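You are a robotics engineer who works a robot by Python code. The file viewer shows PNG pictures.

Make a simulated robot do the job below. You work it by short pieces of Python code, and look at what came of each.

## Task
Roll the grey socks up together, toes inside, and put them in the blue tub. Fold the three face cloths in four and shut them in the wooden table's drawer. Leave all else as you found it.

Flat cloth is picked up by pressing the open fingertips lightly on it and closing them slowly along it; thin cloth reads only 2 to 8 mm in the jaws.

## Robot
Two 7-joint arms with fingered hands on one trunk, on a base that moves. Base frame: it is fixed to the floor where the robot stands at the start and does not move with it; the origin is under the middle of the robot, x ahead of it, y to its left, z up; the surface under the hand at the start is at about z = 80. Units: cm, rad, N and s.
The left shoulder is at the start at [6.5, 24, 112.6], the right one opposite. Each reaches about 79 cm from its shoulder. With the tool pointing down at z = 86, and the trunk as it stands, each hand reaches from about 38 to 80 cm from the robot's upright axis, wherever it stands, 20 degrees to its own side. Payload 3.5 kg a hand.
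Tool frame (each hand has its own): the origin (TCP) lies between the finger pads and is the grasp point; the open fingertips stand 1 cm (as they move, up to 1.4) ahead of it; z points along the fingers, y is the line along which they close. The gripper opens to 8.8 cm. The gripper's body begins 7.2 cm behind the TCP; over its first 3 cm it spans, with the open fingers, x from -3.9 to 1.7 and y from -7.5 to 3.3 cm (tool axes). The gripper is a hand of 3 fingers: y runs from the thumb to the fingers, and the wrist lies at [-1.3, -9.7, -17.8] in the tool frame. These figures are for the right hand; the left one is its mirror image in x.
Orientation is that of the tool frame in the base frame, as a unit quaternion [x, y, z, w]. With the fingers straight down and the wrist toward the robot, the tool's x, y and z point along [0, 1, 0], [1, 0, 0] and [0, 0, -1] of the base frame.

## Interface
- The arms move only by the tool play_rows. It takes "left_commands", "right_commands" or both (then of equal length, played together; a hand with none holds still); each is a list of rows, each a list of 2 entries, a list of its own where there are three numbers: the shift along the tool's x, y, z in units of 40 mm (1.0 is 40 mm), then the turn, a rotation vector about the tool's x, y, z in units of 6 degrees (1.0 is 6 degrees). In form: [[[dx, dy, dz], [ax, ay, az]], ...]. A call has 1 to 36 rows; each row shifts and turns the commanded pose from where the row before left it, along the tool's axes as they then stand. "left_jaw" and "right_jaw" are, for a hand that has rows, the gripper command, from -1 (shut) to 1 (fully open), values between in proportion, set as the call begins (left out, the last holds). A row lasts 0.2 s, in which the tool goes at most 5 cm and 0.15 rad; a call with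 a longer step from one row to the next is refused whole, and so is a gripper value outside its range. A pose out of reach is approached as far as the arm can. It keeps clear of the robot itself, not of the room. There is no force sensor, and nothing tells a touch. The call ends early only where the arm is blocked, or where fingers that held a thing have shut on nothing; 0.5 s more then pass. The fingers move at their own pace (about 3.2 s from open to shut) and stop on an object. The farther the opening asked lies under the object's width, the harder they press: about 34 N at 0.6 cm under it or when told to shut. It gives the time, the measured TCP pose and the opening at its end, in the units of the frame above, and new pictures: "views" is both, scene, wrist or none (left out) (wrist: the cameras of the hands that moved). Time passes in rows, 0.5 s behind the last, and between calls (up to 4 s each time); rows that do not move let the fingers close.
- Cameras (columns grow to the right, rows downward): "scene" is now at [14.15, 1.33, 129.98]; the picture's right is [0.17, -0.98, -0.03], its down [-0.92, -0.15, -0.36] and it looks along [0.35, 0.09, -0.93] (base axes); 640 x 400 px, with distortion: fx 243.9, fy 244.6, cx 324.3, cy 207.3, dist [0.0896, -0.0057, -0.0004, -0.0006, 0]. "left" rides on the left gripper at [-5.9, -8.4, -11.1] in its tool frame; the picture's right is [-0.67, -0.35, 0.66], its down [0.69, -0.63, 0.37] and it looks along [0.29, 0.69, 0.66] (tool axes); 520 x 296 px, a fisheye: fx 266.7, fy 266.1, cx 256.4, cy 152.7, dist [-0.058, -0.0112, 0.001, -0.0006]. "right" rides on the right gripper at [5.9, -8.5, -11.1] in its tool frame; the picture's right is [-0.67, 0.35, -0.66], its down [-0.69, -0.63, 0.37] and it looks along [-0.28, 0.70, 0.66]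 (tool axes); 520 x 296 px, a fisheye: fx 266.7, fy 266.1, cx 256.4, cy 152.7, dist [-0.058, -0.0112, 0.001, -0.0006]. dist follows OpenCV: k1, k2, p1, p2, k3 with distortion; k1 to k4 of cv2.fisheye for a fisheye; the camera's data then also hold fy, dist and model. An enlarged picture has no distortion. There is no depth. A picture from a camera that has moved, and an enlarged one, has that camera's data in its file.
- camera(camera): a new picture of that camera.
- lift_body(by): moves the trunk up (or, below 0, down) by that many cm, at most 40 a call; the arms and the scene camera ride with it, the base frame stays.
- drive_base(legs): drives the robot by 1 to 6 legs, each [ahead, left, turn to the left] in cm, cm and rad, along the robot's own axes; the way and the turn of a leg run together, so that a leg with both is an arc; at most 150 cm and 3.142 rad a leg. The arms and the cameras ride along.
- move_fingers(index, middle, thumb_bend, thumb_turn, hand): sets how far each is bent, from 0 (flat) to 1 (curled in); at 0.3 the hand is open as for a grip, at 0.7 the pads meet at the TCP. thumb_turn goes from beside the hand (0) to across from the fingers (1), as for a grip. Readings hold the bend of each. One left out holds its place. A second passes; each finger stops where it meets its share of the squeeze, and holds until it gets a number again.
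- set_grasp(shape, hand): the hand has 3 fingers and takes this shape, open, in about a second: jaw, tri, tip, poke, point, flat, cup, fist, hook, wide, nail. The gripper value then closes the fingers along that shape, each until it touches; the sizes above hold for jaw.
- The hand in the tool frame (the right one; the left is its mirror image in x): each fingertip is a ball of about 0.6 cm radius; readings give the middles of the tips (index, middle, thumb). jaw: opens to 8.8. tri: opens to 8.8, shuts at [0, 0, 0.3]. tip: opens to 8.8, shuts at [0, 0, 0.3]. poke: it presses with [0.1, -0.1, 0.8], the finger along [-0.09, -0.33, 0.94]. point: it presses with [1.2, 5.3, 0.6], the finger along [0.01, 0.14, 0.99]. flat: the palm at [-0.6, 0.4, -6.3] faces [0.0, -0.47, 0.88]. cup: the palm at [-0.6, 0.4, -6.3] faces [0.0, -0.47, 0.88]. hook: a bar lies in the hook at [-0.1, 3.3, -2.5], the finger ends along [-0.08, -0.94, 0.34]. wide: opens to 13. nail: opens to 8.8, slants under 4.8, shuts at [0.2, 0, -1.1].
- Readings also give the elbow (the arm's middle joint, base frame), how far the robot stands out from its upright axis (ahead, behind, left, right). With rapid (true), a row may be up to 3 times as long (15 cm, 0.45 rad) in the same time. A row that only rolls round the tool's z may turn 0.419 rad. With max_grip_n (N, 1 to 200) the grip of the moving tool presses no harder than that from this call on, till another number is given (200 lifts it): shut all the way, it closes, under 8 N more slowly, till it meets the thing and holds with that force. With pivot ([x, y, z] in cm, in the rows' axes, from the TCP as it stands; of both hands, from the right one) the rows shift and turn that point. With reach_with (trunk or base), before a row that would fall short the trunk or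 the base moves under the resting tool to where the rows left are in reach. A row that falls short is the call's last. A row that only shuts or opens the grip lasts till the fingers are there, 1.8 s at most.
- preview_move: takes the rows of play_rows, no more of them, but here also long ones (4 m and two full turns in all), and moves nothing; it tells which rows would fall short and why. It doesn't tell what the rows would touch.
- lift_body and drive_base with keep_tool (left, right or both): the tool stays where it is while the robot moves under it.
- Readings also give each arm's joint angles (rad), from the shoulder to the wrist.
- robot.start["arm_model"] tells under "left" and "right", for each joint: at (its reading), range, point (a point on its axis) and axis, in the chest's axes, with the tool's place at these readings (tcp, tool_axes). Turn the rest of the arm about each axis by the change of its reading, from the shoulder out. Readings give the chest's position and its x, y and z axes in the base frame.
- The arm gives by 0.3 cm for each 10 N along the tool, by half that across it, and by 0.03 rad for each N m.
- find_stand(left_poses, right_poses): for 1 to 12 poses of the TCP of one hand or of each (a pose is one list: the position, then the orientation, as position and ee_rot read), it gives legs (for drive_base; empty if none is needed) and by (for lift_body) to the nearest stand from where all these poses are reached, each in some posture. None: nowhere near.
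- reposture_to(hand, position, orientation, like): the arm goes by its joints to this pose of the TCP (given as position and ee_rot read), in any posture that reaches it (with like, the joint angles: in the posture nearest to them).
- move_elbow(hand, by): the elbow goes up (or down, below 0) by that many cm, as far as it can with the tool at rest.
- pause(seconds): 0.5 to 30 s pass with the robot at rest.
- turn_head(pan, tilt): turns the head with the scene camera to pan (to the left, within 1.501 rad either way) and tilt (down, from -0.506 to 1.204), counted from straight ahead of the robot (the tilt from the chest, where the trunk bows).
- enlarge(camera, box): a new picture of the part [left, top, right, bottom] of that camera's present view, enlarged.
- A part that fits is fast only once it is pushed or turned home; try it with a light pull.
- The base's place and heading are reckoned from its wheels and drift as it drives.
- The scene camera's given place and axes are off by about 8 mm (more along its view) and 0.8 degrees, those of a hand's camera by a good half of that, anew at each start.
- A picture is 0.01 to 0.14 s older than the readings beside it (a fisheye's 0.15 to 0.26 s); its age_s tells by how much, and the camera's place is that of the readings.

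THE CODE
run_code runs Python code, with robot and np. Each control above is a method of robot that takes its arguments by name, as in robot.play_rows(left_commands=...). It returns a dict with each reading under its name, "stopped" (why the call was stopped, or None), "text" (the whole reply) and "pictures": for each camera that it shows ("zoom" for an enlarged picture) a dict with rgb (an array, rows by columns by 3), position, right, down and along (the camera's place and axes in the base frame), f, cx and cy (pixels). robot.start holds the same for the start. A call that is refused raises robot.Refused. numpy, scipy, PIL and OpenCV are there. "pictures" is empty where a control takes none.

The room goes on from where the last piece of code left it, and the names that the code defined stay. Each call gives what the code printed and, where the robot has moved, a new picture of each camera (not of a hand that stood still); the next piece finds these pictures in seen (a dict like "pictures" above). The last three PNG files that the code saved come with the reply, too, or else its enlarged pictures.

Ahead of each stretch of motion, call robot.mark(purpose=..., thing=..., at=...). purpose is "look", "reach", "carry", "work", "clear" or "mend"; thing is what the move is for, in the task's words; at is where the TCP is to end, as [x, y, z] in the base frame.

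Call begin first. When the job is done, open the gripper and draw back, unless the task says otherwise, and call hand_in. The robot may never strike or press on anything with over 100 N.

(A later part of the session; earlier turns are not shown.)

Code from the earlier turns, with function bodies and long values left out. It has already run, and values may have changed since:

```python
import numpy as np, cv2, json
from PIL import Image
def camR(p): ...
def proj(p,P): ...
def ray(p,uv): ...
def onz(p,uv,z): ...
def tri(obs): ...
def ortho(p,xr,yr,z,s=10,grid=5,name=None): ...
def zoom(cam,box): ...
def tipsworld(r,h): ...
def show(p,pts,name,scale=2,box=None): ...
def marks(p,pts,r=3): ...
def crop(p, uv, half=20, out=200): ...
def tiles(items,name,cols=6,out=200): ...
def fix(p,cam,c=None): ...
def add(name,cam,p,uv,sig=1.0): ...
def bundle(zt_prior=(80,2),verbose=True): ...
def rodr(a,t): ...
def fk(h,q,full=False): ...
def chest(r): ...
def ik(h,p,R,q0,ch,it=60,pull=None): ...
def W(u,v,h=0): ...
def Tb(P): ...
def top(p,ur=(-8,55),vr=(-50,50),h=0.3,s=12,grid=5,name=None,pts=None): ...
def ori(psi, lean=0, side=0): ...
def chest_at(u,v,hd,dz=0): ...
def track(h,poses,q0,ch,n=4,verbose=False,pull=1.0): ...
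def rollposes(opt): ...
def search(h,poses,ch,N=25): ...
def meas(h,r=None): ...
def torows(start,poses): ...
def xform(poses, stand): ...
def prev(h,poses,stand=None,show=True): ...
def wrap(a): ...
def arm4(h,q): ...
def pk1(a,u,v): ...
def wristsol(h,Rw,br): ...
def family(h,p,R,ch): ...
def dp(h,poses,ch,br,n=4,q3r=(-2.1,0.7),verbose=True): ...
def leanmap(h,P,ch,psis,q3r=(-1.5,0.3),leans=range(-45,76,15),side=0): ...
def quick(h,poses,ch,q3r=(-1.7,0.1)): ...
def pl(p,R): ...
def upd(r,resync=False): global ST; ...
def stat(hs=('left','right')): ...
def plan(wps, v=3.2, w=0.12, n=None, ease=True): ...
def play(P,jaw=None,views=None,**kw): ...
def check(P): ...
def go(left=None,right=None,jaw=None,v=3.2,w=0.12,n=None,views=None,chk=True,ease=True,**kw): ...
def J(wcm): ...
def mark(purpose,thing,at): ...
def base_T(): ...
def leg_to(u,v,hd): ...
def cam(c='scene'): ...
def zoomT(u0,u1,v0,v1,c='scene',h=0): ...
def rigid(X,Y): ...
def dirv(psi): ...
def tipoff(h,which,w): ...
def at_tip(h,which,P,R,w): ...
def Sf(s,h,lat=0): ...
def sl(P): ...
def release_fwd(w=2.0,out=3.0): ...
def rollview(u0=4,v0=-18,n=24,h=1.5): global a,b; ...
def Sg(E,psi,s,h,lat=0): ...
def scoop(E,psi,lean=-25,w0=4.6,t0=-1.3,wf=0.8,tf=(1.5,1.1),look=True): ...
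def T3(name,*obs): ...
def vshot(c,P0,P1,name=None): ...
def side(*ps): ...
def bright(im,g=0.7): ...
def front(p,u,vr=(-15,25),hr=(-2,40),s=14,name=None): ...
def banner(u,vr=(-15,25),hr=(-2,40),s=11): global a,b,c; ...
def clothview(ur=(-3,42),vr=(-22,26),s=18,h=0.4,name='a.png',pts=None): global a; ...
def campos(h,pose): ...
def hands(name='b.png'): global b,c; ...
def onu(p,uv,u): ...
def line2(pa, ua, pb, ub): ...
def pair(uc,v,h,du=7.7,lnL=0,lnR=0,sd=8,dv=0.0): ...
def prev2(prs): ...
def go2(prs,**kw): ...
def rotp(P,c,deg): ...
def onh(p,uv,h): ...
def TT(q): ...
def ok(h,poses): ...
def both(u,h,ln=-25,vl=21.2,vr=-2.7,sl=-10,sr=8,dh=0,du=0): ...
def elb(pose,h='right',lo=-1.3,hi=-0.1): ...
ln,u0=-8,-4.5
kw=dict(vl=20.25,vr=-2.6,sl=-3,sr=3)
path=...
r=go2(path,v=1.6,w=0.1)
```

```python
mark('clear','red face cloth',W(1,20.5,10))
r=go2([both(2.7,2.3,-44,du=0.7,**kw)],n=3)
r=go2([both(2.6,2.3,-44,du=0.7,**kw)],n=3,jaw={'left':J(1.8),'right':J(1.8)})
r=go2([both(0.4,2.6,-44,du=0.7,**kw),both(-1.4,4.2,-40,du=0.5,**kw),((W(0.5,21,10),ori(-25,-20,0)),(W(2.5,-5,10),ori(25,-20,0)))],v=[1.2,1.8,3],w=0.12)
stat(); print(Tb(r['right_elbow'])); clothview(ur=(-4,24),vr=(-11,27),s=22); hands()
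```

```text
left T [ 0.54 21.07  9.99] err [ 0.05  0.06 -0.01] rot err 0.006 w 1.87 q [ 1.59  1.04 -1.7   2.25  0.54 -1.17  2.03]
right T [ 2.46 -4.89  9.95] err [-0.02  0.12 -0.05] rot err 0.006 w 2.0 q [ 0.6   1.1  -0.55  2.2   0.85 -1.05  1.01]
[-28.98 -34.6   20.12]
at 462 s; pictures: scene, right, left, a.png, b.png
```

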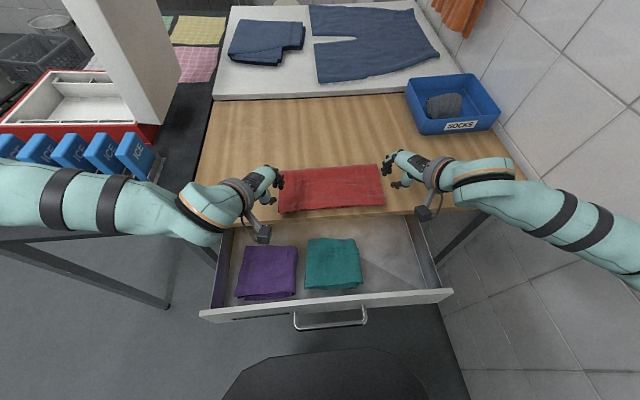

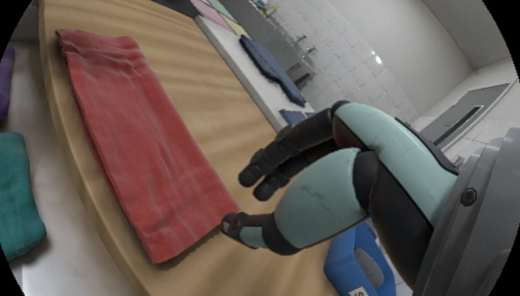

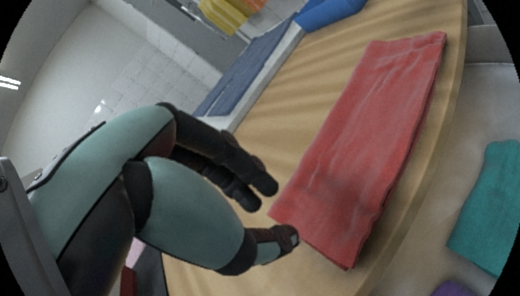

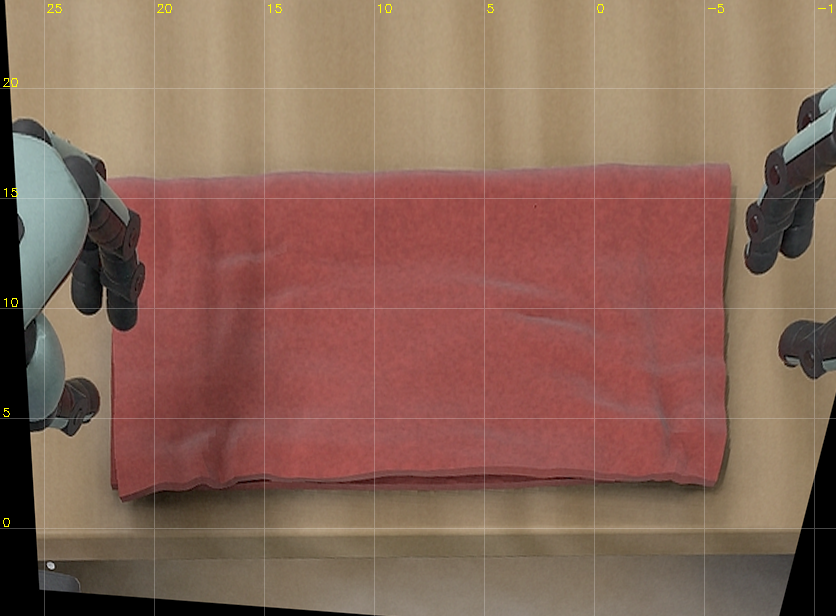

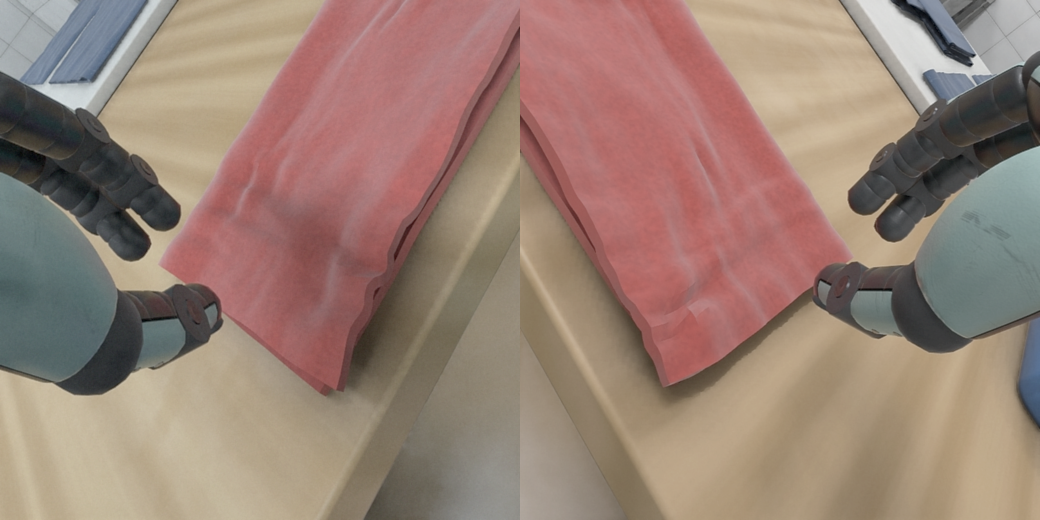

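```python
a=vshot('scene',(-20,-17,-11),(1,38,-4)); Image.fromarray(bright(top(a,ur=(-24,4),vr=(-20,40),s=16,h=-10.5),0.8)).save('a.png')
uc,vm=8.9,8.1; U=-8.8
p0=((W(3.5,14.5,10),ori(-65,-8,2)),(W(10.5,1,10.5),ori(65,-8,-2)))
p1=pair(uc,vm,5,sd=4); p2=pair(uc,vm,1.6,sd=4); p3=pair(uc,vm,0.8,sd=4)
lift=[pair(uc,vm,5,sd=4),pair(uc-1,vm,11,sd=4),pair(uc-3,vm-1,15.5,sd=4)]
ve=-0.9
lay=[pair(-2,0,15.5,sd=4),pair(U,-7,12,sd=4),pair(U,ve-10.1,5,sd=4),pair(U,ve-11.2,2,sd=4),pair(U,ve-9.4,-0.2,sd=4),pair(U,ve-5.7,-3,lnL=-10,lnR=9,sd=4),pair(U,ve-2.4,-6,lnL=-16,lnR=16,sd=4),pair(U,ve,-9.0,lnL=-22,lnR=22,sd=4)]
for nm,pp in (('all',[p0,p1,p3]+lift+lay),):
    P=plan({'left':[p[0] for p in pp],'right':[p[1] for p in pp]},2.4,0.12); print(check(P),len(P['left']))
ch=chest(r)
for p in lay: print(Tb(p[1][0]).round(0),elb(p[1],lo=-1.3,hi=-0.3), quick('left',[p[0]],ch,q3r=(-2.4,0.1)))
```

```text
True 40
[ 2.  0. 16.] [(-1.2, 0.53, -30.2, 35), (-0.8, 0.66, -29.5, 28), (-0.4, 0.74, -25.6, 20)] {-1: [np.float64(0.8449729324061213)], 1: [np.float64(0.3879483421577503)]}
[-5. -7. 12.] [(-1.2, 0.51, -36.0, 35), (-0.8, 0.52, -36.2, 30), (-0.4, 0.54, -34.3, 22)] {-1: [np.float64(0.648264061614861)], 1: [np.float64(0.26041476338423397)]}
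[ -5. -11.   5.] [(-1.2, 0.55, -36.7, 32), (-0.8, 0.63, -36.9, 27), (-0.4, 0.64, -35.1, 20)] {-1: [np.float64(0.46273254088910204)], 1: [np.float64(0.1811565250738325)]}
[ -5. -12.   2.] [(-1.2, 0.56, -36.7, 31), (-0.8, 0.68, -36.8, 26), (-0.4, 0.69, -34.8, 19)] {-1: [np.float64(0.39249291324339125)], 1: [np.float64(0.21852965592952156)]}
[ -5. -10.  -0.] [(-1.2, 0.65, -36.0, 29), (-0.8, 0.7, -35.8, 24), (-0.4, 0.71, -33.2, 16)] {-1: [np.float64(0.4313810262958412)], 1: [np.float64(0.24481204042758886)]}
[-5. -7. -3.] [(-1.2, 0.66, -33.4, 26), (-0.8, 0.67, -32.7, 20), (-0.4, 0.68, -28.4, 12)] {-1: [np.float64(0.58047680257449)], 1: [np.float64(0.27436542515392537)]}
[-5. -3. -6.] [(-1.2, 0.7, -30.1, 22), (-0.8, 0.71, -28.6, 15), (-0.4, 0.72, -22.8, 8)] {-1: [np.float64(0.5947781250091085)], 1: [np.float64(0.38915961582620096)]}
[-5. -1. -9.] [(-1.2, 0.79, -26.6, 19), (-0.8, 0.8, -24.5, 12), (-0.4, 0.74, -17.8, 6)] {-1: [np.float64(0.6103579958338317)], 1: [np.float64(0.6103579958338317)]}
at 462 s; pictures: scene, a.png
```

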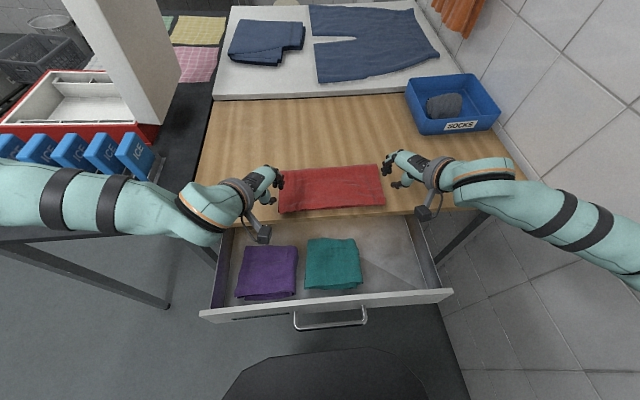

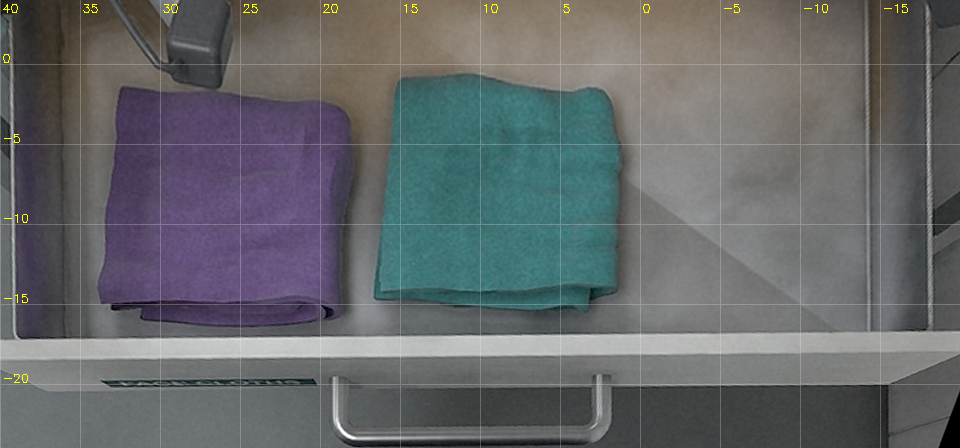

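```python
mark('reach','red face cloth',p3[0][0])
r=go2([p0,p1,p2,p3],v=[3,2.6,1.6,0.6],w=0.12,jaw={'left':J(4.2),'right':J(4.2)})
stat(); print(Tb(tipsworld(r,'left')).round(2),Tb(tipsworld(r,'right')).round(2)); hands()
```

```text
left T [5.13 8.16 1.22] err [0.09 0.05 0.42] rot err 0.005 w 4.16 q [ 1.97  0.29 -2.36  1.2   0.26  0.51  1.28]
right T [12.74  8.29  1.26] err [0.02 0.19 0.46] rot err 0.006 w 4.18 q [ 1.26  0.45 -0.89  0.86  2.03 -1.35 -0.8 ]
[[ 4.59  5.53  0.86]
 [ 6.05  5.5   1.03]
 [ 5.09 10.88  0.95]] [[12.27 10.96  0.93]
 [13.67 10.9   1.07]
 [12.93  5.48  1.  ]]
at 466 s; pictures: scene, right, left, b.png
```

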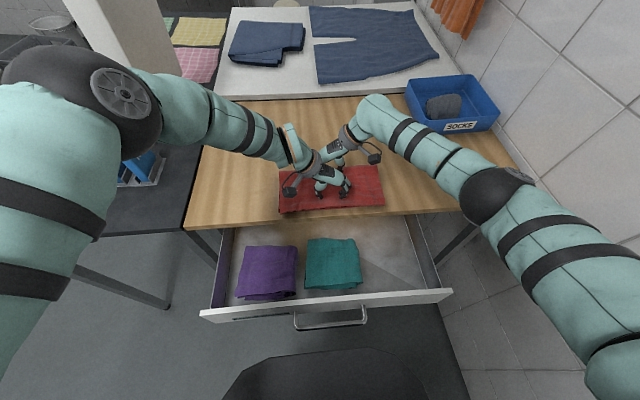

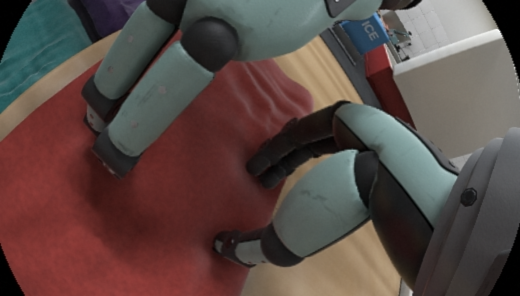

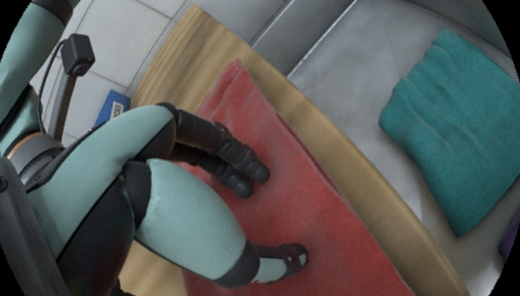

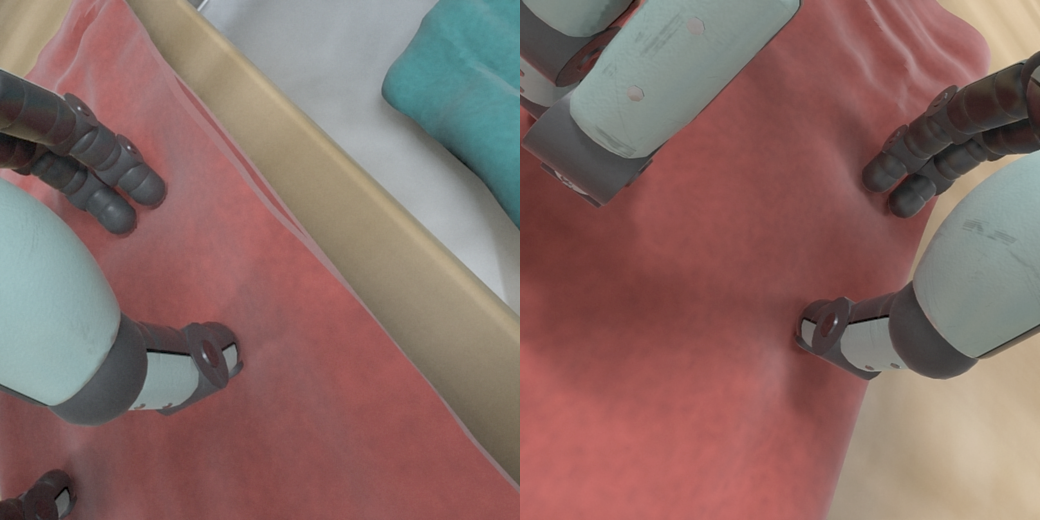

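```python
mark('work','red face cloth',lift[-1][0][0])
r=go2([p3],n=8,jaw={'left':-1,'right':-1},max_grip_n=15)
stat()
r=go2(lift,v=[1.2,2,2],w=0.1)
stat(); a=vshot('scene',(-2,-3,0),(16,18,18)); Image.fromarray(bright(a['rgb'])).save('a.png')
```

```text
left T [5.16 8.16 1.26] err [0.12 0.05 0.46] rot err 0.005 w 0.4 q [ 1.97  0.29 -2.36  1.2   0.25  0.51  1.28]
right T [12.77  8.26  1.3 ] err [0.05 0.16 0.5 ] rot err 0.005 w 0.42 q [ 1.26  0.45 -0.89  0.85  2.03 -1.35 -0.8 ]
left T [ 2.2   7.18 15.51] err [0.16 0.06 0.01] rot err 0.003 w 0.31 q [ 2.36  0.41 -2.38  1.49  0.27  0.56  1.42]
right T [ 9.76  7.18 15.47] err [ 0.03  0.08 -0.03] rot err 0.005 w 0.18 q [ 1.4   0.71 -0.89  1.28  2.17 -1.5  -0.4 ]
at 473 s; pictures: scene, right, left, a.png
```

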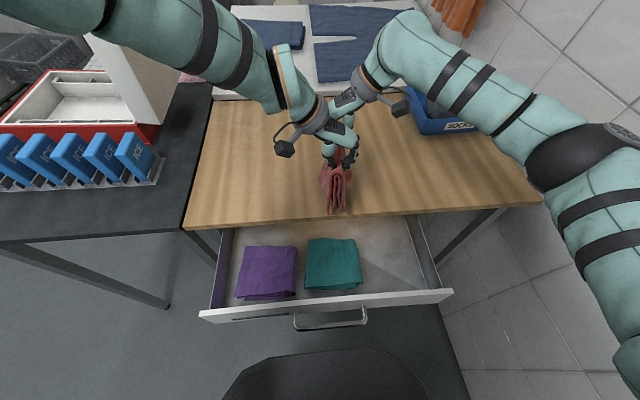

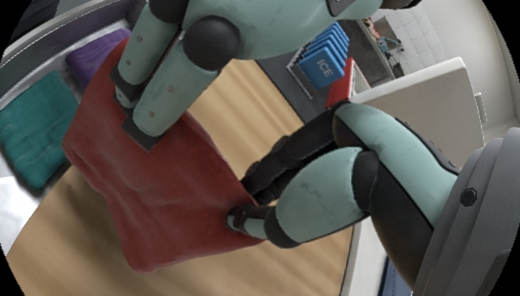

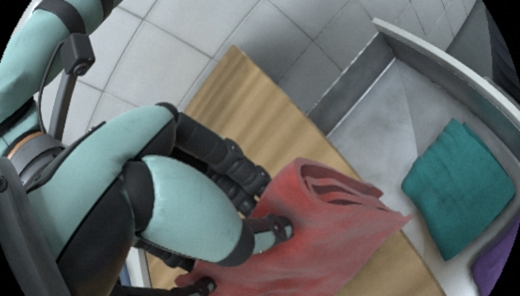

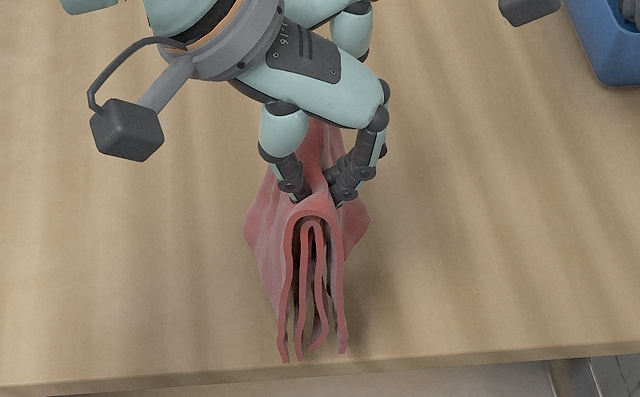

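```python
U=-9.0; ve=-0.6
lay=[pair(-3,1,15.5,sd=4),pair(U,-6,12,sd=4),pair(U,ve-10.0,5,sd=4),pair(U,ve-11.1,2,sd=4),pair(U,ve-9.4,-0.2,sd=4),pair(U,ve-5.7,-3,lnL=-5,lnR=6,sd=4),pair(U,ve-2.4,-6,lnL=-8,lnR=12,sd=4),pair(U,ve,-8.7,lnL=-9,lnR=15,sd=4)]
pL,RL=lay[-1][0]; print('left camera',Tb(pL+RL@np.array([-5.9,-8.4,-11.1])).round(1))
mark('carry','red face cloth',lay[-1][0][0])
r=go2(lay,v=[2.4,2.4,2,1.6,1.5,1.5,1.5,1.3],w=0.1)
stat(); print(Tb(r['right_elbow'])); a=vshot('scene',(-19,-17,-11),(0,18,-4)); Image.fromarray(bright(a['rgb'])).save('a.png')
```

```text
left camera [-19.4   9.4   0.5]
left T [-12.68  -0.55  -8.66] err [0.18 0.02 0.04] rot err 0.004 w 0.33 q [ 0.93  0.28 -1.26  1.56 -2.45  0.82  2.68]
right T [-5.07 -0.46 -8.77] err [ 0.1   0.12 -0.07] rot err 0.006 w 0.0 q [ 0.83  0.83 -1.02  1.75  1.51 -1.25 -0.28]
[-22.54 -27.64  16.82]
at 482 s; pictures: scene, right, left, a.png
```

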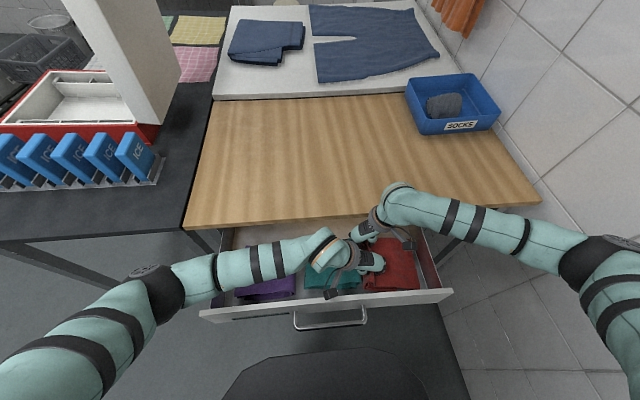

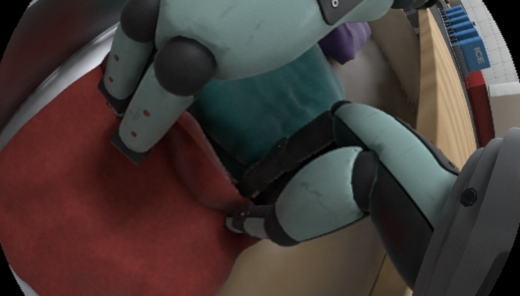

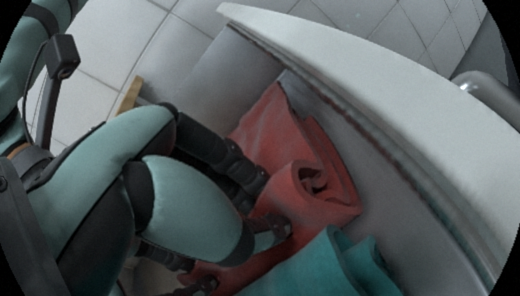

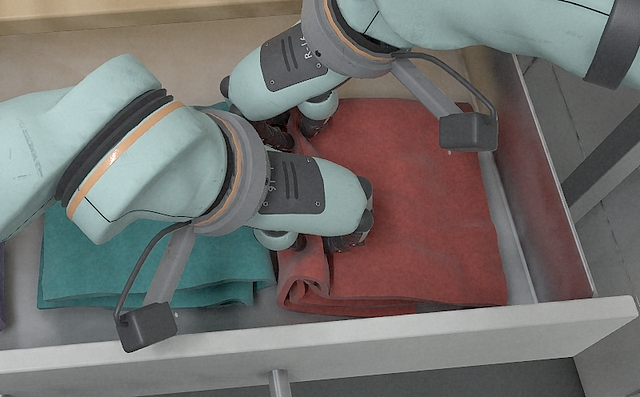

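```python
mark('clear','red face cloth',W(U,ve+4,0))
r=go2([pair(U,ve+1.0,-8.5,lnL=-10,lnR=18,sd=4)],n=3)
r=go2([pair(U,ve+1.7,-8.2,lnL=-10,lnR=18,sd=4)],n=5,jaw={'left':J(2.6),'right':J(2.6)})
r=go2([pair(U,ve+2.8,-6.0,lnL=-10,lnR=16,sd=4),pair(U,ve+3.5,-1,lnL=-8,lnR=10,sd=4),((W(-12,12,6),ori(-78,-10,0)),(W(-4,-1,6),ori(72,-5,0)))],v=[1.2,2,3],w=0.12)
stat(); print(Tb(r['right_elbow'])); a=vshot('scene',(-19,-17,-11),(0,18,-4)); Image.fromarray(bright(a['rgb'])).save('a.png')
c=vshot('left',(-18,-15,-11),(-1,6,-7));b=vshot('right',(-18,-15,-11),(-1,6,-7)); Image.fromarray(bright(np.hstack([c['rgb'],b['rgb']]))).save('b.png')
```

```text
left T [-11.92  12.06   5.95] err [ 0.09  0.04 -0.05] rot err 0.007 w 2.84 q [ 0.86  0.69 -0.9   2.18 -2.48  1.22  2.84]
right T [-3.88 -0.91  5.98] err [ 0.13  0.07 -0.02] rot err 0.005 w 2.71 q [ 0.8   1.1  -0.74  2.02  1.77 -1.09 -0.08]
[-25.3  -33.58  22.52]
at 488 s; pictures: scene, right, left, a.png, b.png
```

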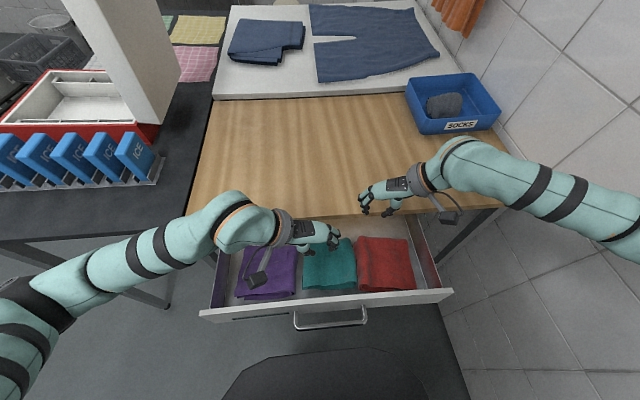

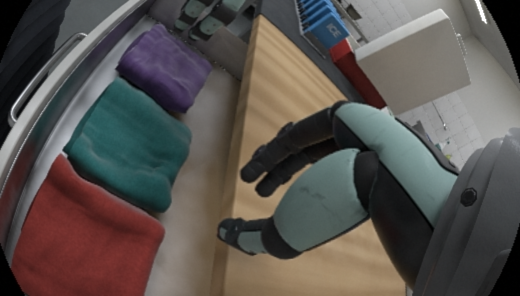

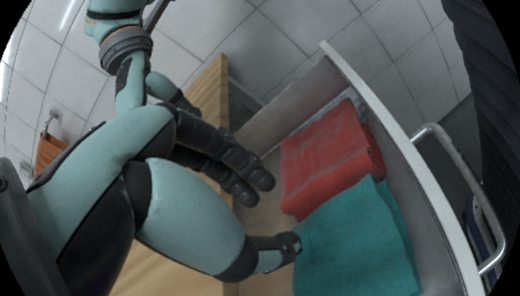

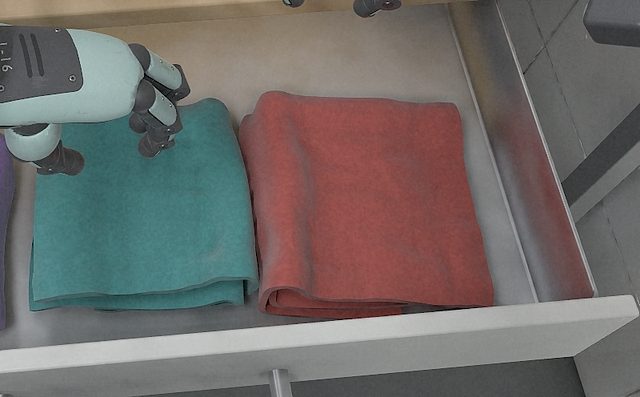

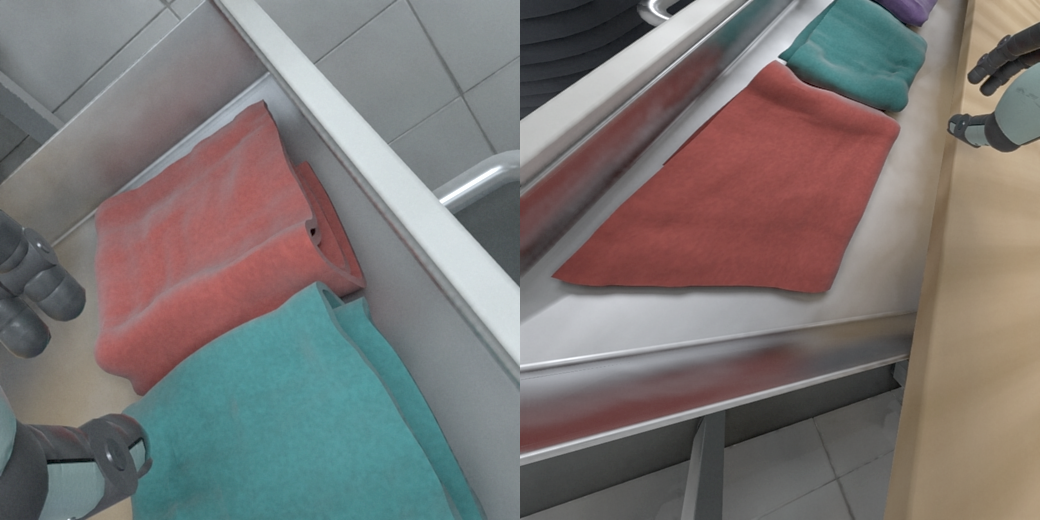

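```python
a=vshot('scene',(-18,-14,-11),(-13,3,-9)); Image.fromarray(bright(a['rgb'],0.6)).save('a.png')
c=vshot('left',(-18,-13,-11),(-13,1,-9));b=vshot('right',(-18,-13,-11),(-13,-2,-9)); Image.fromarray(bright(np.hstack([c['rgb'],b['rgb']]),0.6)).save('b.png')
c2=vshot('left',(-17,-14,-11),(-1,2,-9)); b2=vshot('right',(-17,-14,-11),(-1,-6,-9)); Image.fromarray(bright(np.hstack([c2['rgb'],b2['rgb']]),0.6)).save('c.png')
```

```text
at 488 s; pictures: a.png, b.png, c.png
```

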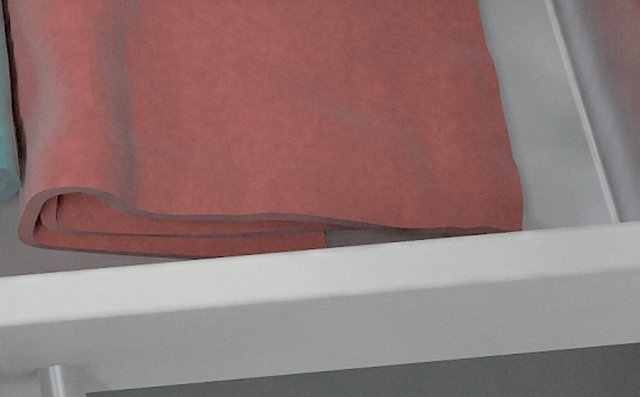

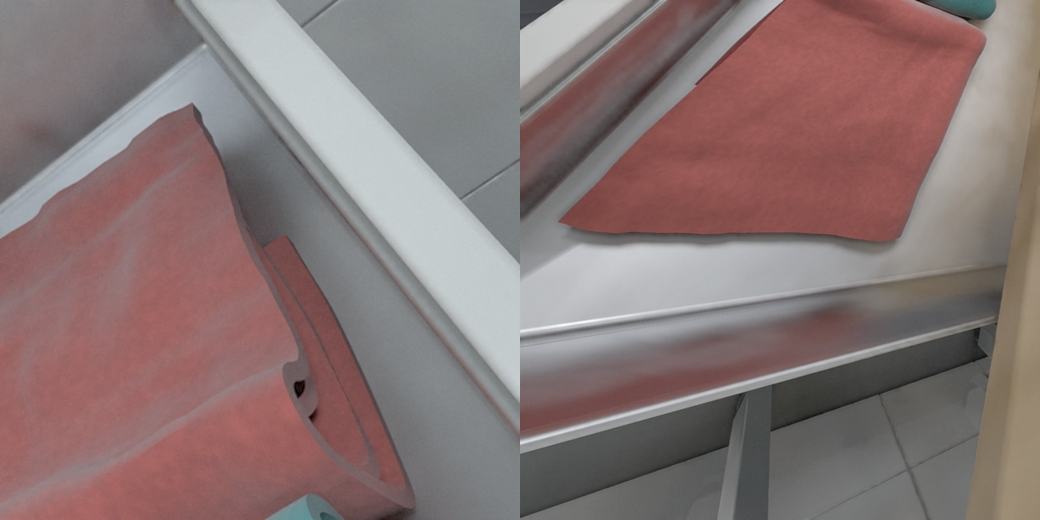

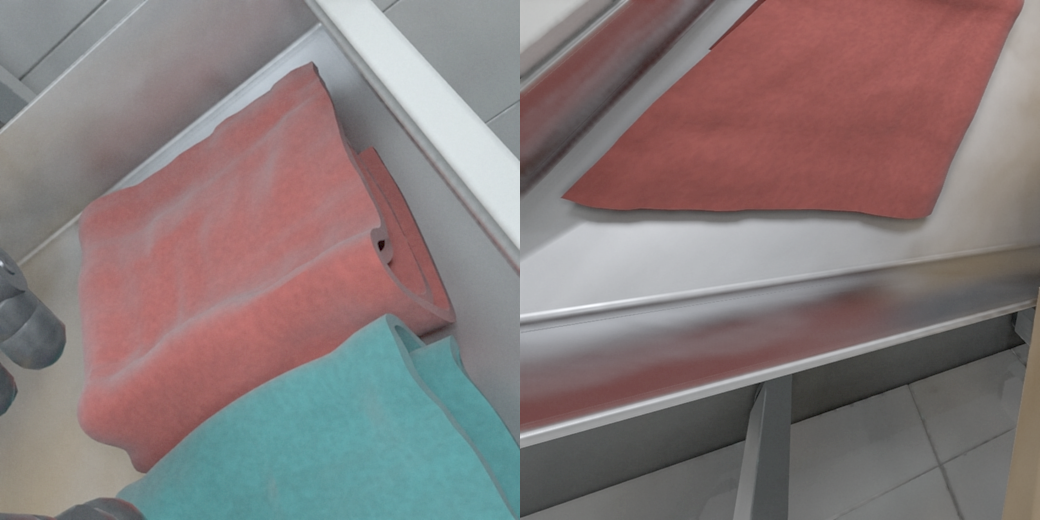

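```python
T3('top end',(a,(523,231)),(c,(192,105))); T3('bottom end',(a,(326,232)),(c,(263,246))); T3('ridge top',(a,(72,188)),(c,(285,372))); T3('valley',(a,(128,214)),(c,(300,345))); T3('spine foot',(a,(20,238)),(c,(410,508))); T3('green spine',(a,(18,180)),(c,(307,497)))
a3=vshot('scene',(-17,-5,-11),(0,7,-7)); b3=vshot('right',(-17,-4,-11),(0,5,-7)); c3=vshot('left',(-17,-4,-11),(0,5,-7))
Image.fromarray(bright(a3['rgb'],0.6)).save('a.png'); Image.fromarray(bright(np.hstack([c3['rgb'],b3['rgb']]),0.6)).save('b.png')
Image.fromarray(bright(np.hstack([top(p_,ur=(-19,1),vr=(-8,8),s=26,h=-8.2,grid=2) for p_ in (a3,b3,c3)]),0.6)).save('c.png')
```

```text
top end [-16.9 -11.4 -10. ] [0.04, 0.04]
bottom end [-16.3  -6.  -10.9] [0.06, 0.06]
ridge top [-15.8   2.1  -5.9] [0.08, 0.08]
valley [-16.2   0.3  -7.5] [0.04, 0.04]
spine foot [-15.8   2.9 -10.7] [0.09, 0.09]
green spine [-14.7   3.1  -8.5] [0.04, 0.04]
at 488 s; pictures: a.png, b.png, c.png
```

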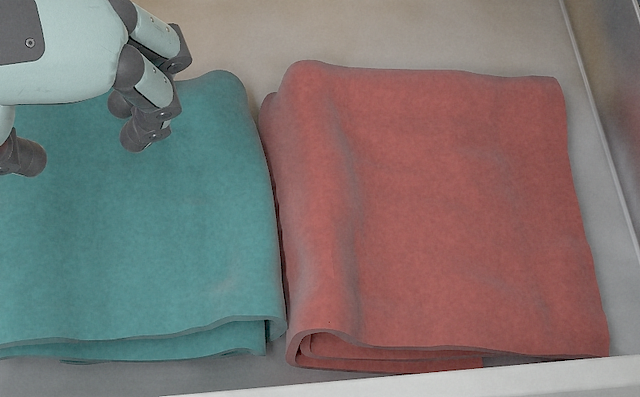

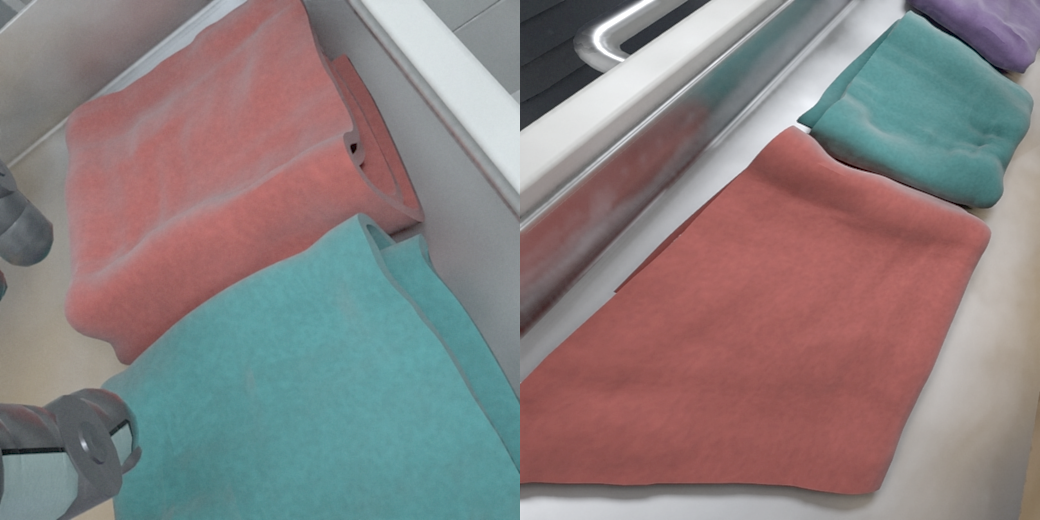

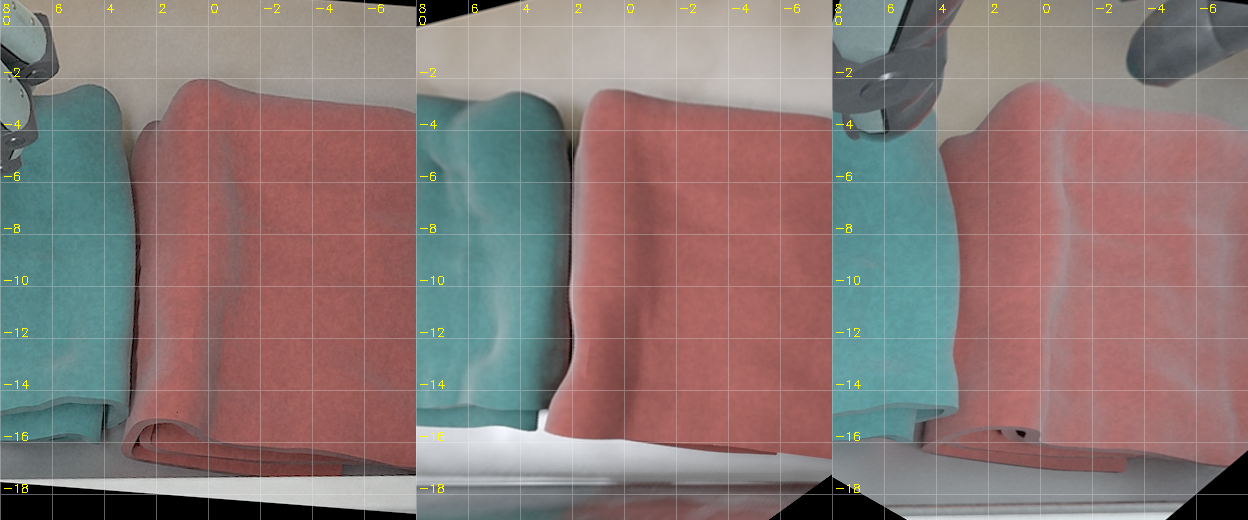

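```python
U=-9.4
g0=pair(U,1.0,-2,sd=4,dv=-0.4); g1=pair(U,0.65,-6.5,sd=4,dv=-0.5); g2=pair(U,0.65,-8.5,sd=4,dv=-0.5)
relift=[pair(U,-0.5,-5.5,sd=4),pair(U,-4,-1,sd=4),pair(U,-9,3.5,sd=4)]
relay=[pair(U,-11.3,3.0,sd=4),pair(U,-8,0.9,sd=4),pair(U,-4.6,-1.6,lnL=-4,lnR=5,sd=4),pair(U,-1.5,-4.3,lnL=-9,lnR=12,sd=4),pair(U,1.6,-7.0,lnL=-14,lnR=20,sd=4)]
pp=[g0,g1,g2]+relift+relay
P=plan({'left':[p[0] for p in pp],'right':[p[1] for p in pp]},2.4,0.12); print(check(P),len(P['left']))
mark('mend','red face cloth',g2[0][0])
r=go2([g0,g1,g2],v=[2.8,1.8,0.9],w=0.12,jaw={'left':J(2.5),'right':J(2.5)})
stat(); print(Tb(tipsworld(r,'left')).round(2),Tb(tipsworld(r,'right')).round(2)); hands()
a3=vshot('scene',(-17,-5,-11),(0,7,-7)); Image.fromarray(bright(a3['rgb'],0.6)).save('a.png')
```

```text
True 24
left T [-13.11   0.94  -8.51] err [ 0.14  0.02 -0.01] rot err 0.004 w 2.42 q [ 0.92  0.25 -1.22  1.6  -2.62  1.09  2.66]
right T [-5.52  0.51 -8.52] err [ 0.05  0.1  -0.02] rot err 0.010 w 2.53 q [ 0.69  0.85 -0.88  1.73  1.68 -1.08 -0.61]
[[-13.59  -0.99  -8.88]
 [-12.2   -0.88  -8.86]
 [-13.08   2.78  -8.73]] [[-5.97  2.24 -8.86]
 [-4.58  2.29 -8.72]
 [-5.59 -1.42 -8.71]]
at 490 s; pictures: scene, right, left, b.png, a.png
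```

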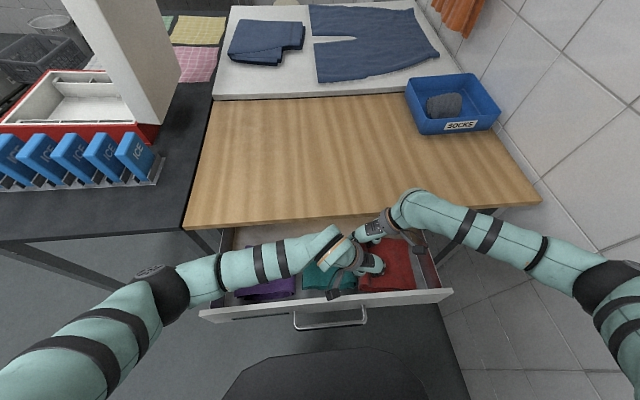

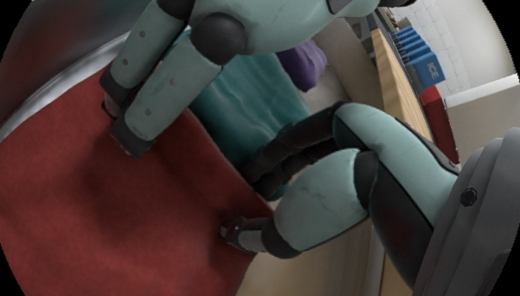

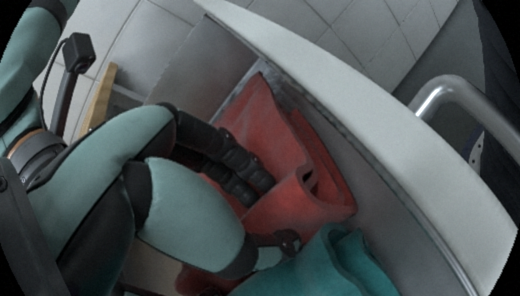

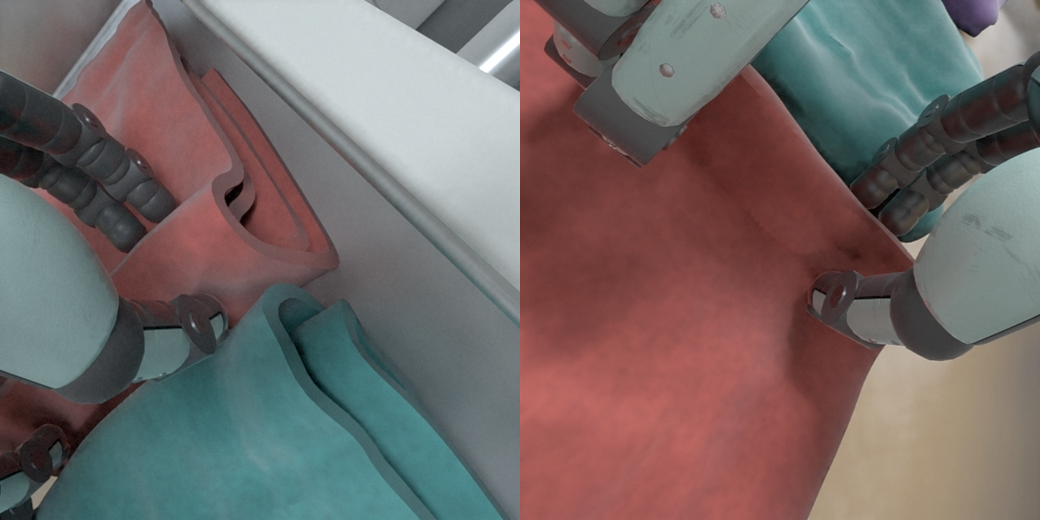

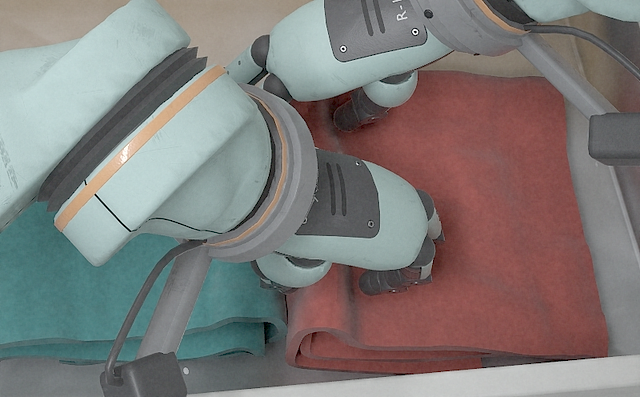

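```python
mark('mend','red face cloth',relift[-1][0][0])
r=go2([pair(U,0.7,-9.15,sd=4,dv=-0.5)],n=2)
r=go2([pair(U,0.7,-9.15,sd=4,dv=-0.5)],n=6,jaw={'left':-1,'right':-1},max_grip_n=15)
stat(); hands('c.png')
r=go2(relift,v=[1.2,1.6,1.6],w=0.1)
stat(); print(Tb(r['right_elbow']))
a3=vshot('scene',(-18,-16,-11),(-2,2,4)); Image.fromarray(bright(a3['rgb'],0.6)).save('a.png')
c3=vshot('left',(-18,-14,-11),(-6,-4,3));b3=vshot('right',(-17,-14,-11),(-2,-5,3)); Image.fromarray(bright(np.hstack([c3['rgb'],b3['rgb']]),0.6)).save('b.png')
```

```text
left T [-13.1    0.99  -9.1 ] err [0.16 0.02 0.05] rot err 0.004 w 0.0 q [ 0.93  0.25 -1.23  1.58 -2.6   1.06  2.67]
right T [-5.49  0.56 -9.11] err [0.07 0.1  0.04] rot err 0.010 w 0.0 q [ 0.68  0.84 -0.89  1.71  1.67 -1.07 -0.62]
left T [-13.15  -9.03   3.48] err [ 0.1  -0.05 -0.02] rot err 0.004 w 0.0 q [ 1.24  0.01 -1.13  1.49 -2.58  1.3   2.77]
right T [-5.52 -8.87  3.47] err [ 0.05  0.12 -0.03] rot err 0.006 w 0.0 q [ 0.71  1.24 -0.71  1.93  2.09 -1.21 -0.65]
[-28.32 -36.11  24.42]
at 498 s; pictures: scene, right, left, c.png, a.png, b.png
```

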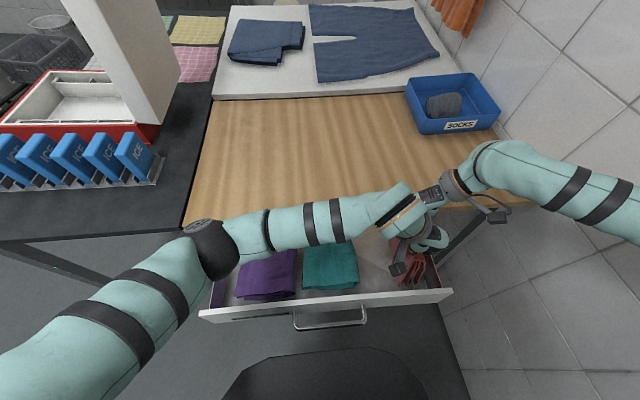

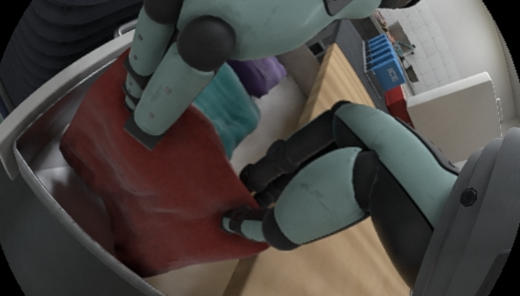

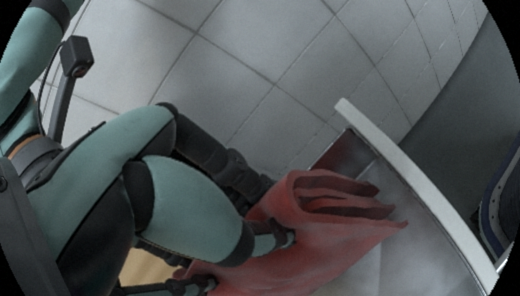

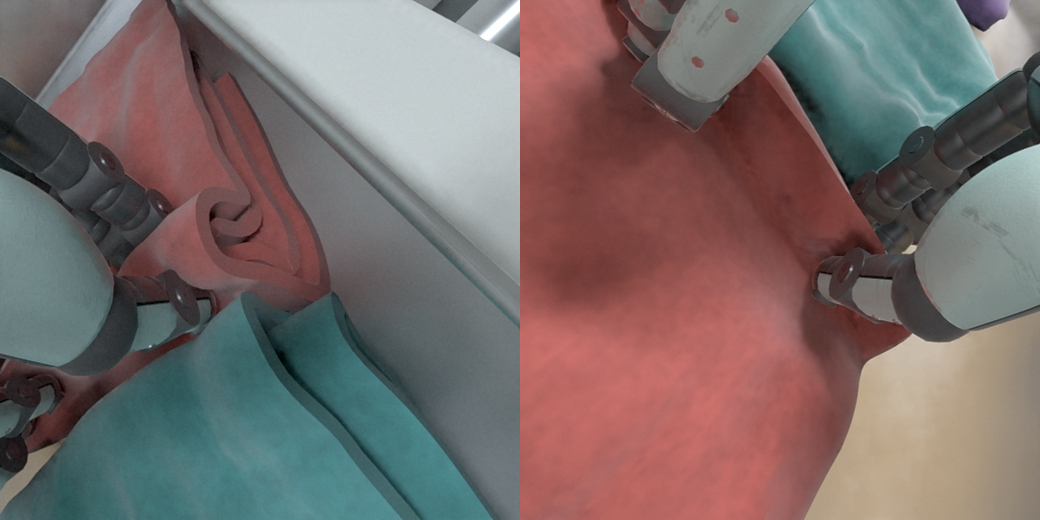

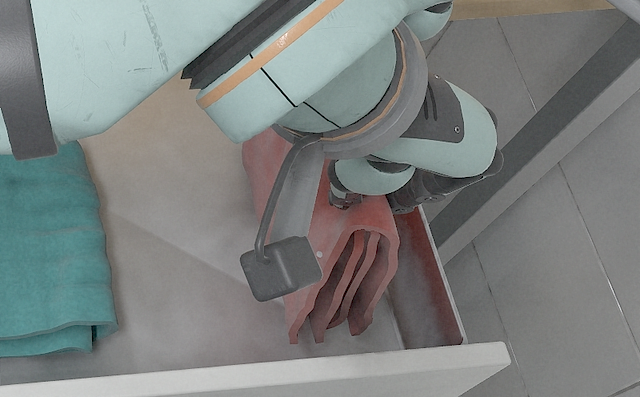

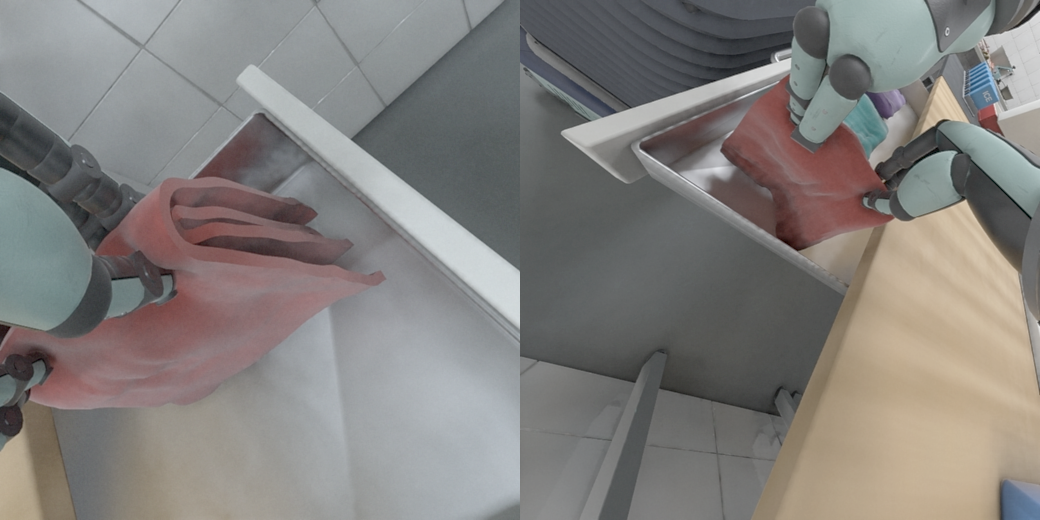

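```python
for nm,ua,uc_ in [('L out',(293,343),(383,277)),('L in',(319,343),(352,245)),('R out',(355,335),(317,213)),('top',(368,222),(168,186))]: T3(nm,(a3,ua),(c3,uc_))
T3('R out b',(a3,(355,335)),(b3,(201,150)))
print(Tb(tipsworld(r,'left')).round(2),Tb(tipsworld(r,'right')).round(2))
for h in (-9,-10,-11): print(np.ravel(onh(b3,(278,250),h)).round(1),np.ravel(onh(a3,(243,150),h)).round(1))
```

```text
L out [-17.4  -5.8  -4.1] [0.12, 0.12]
L in [-17.2  -7.7  -5.5] [0.08, 0.08]
R out [-17.1  -9.6  -5.2] [0.12, 0.12]
top [-16.1  -6.9   7.3] [0.67, 0.67]
R out b [-16.4 -10.7  -7.6] [0.07, 0.07]
[[-13.61  -9.3    3.07]
 [-12.1   -9.45   3.08]
 [-13.    -7.51   3.06]] [[ -6.22  -8.54   2.98]
 [ -4.63  -8.52   3.15]
 [ -5.58 -10.23   3.09]]
[ -3.8 -13.7  -9. ] [-4.  -7.4 -9. ]
[ -3.4 -13.6 -10. ] [ -3.6  -7.7 -10. ]
[ -3.1 -13.5 -11. ] [ -3.1  -8.  -11. ]
at 498 s; pictures: none, as the robot has not moved
```

```python
def pr(v,h,lnL=0,lnR=0,sl=4,U=-9.2):
    return (W(U-3.85,v,h),ori(-90,lnL,sl)),(W(U+3.85,v,h),ori(90,lnR,-4))
relay=[pr(-12.4,2.4),pr(-12.4,0.5),pr(-9.3,-0.7),pr(-5.9,-2.7,-3,4,3),pr(-2.6,-5.1,-7,11,1),pr(-0.2,-7.0,-11,18,-1),pr(1.0,-7.9,-13,22,-2)]
P=plan({'left':[p[0] for p in relay],'right':[p[1] for p in relay]},1.2,0.1); print(check(P),len(P['left']))
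pL,RL=relay[-1][0]; print('left camera',Tb(pL+RL@np.array([-5.9,-8.4,-11.1])).round(1))
mark('mend','red face cloth',relay[-1][0][0])
r=go2(relay,v=[1.2,0.9,1.2,1.3,1.3,1.2,1.0],w=0.1)
stat(); print(Tb(r['right_elbow']))
a=vshot('scene',(-19,-17,-11),(0,10,-4)); Image.fromarray(bright(a['rgb'],0.6)).save('a.png')
c=vshot('left',(-18,-13,-11),(-10,4,-7));b=vshot('right',(-18,-13,-11),(-3,0,-8)); Image.fromarray(bright(np.hstack([c['rgb'],b['rgb']]),0.6)).save('b.png')
```

```text
True 19
left camera [-18.6  11.7   1.2]
left T [-12.94   1.05  -7.9 ] err [ 0.12  0.03 -0.  ] rot err 0.006 w 0.0 q [ 0.87  0.34 -1.18  1.58 -2.25  0.8   2.53]
right T [-5.29  1.18 -7.9 ] err [ 0.09  0.17 -0.  ] rot err 0.004 w 0.0 q [ 0.92  0.77 -1.1   1.76  1.47 -1.4  -0.08]
[-20.27 -25.44  17.33]
at 502 s; pictures: scene, right, left, a.png, b.png
```

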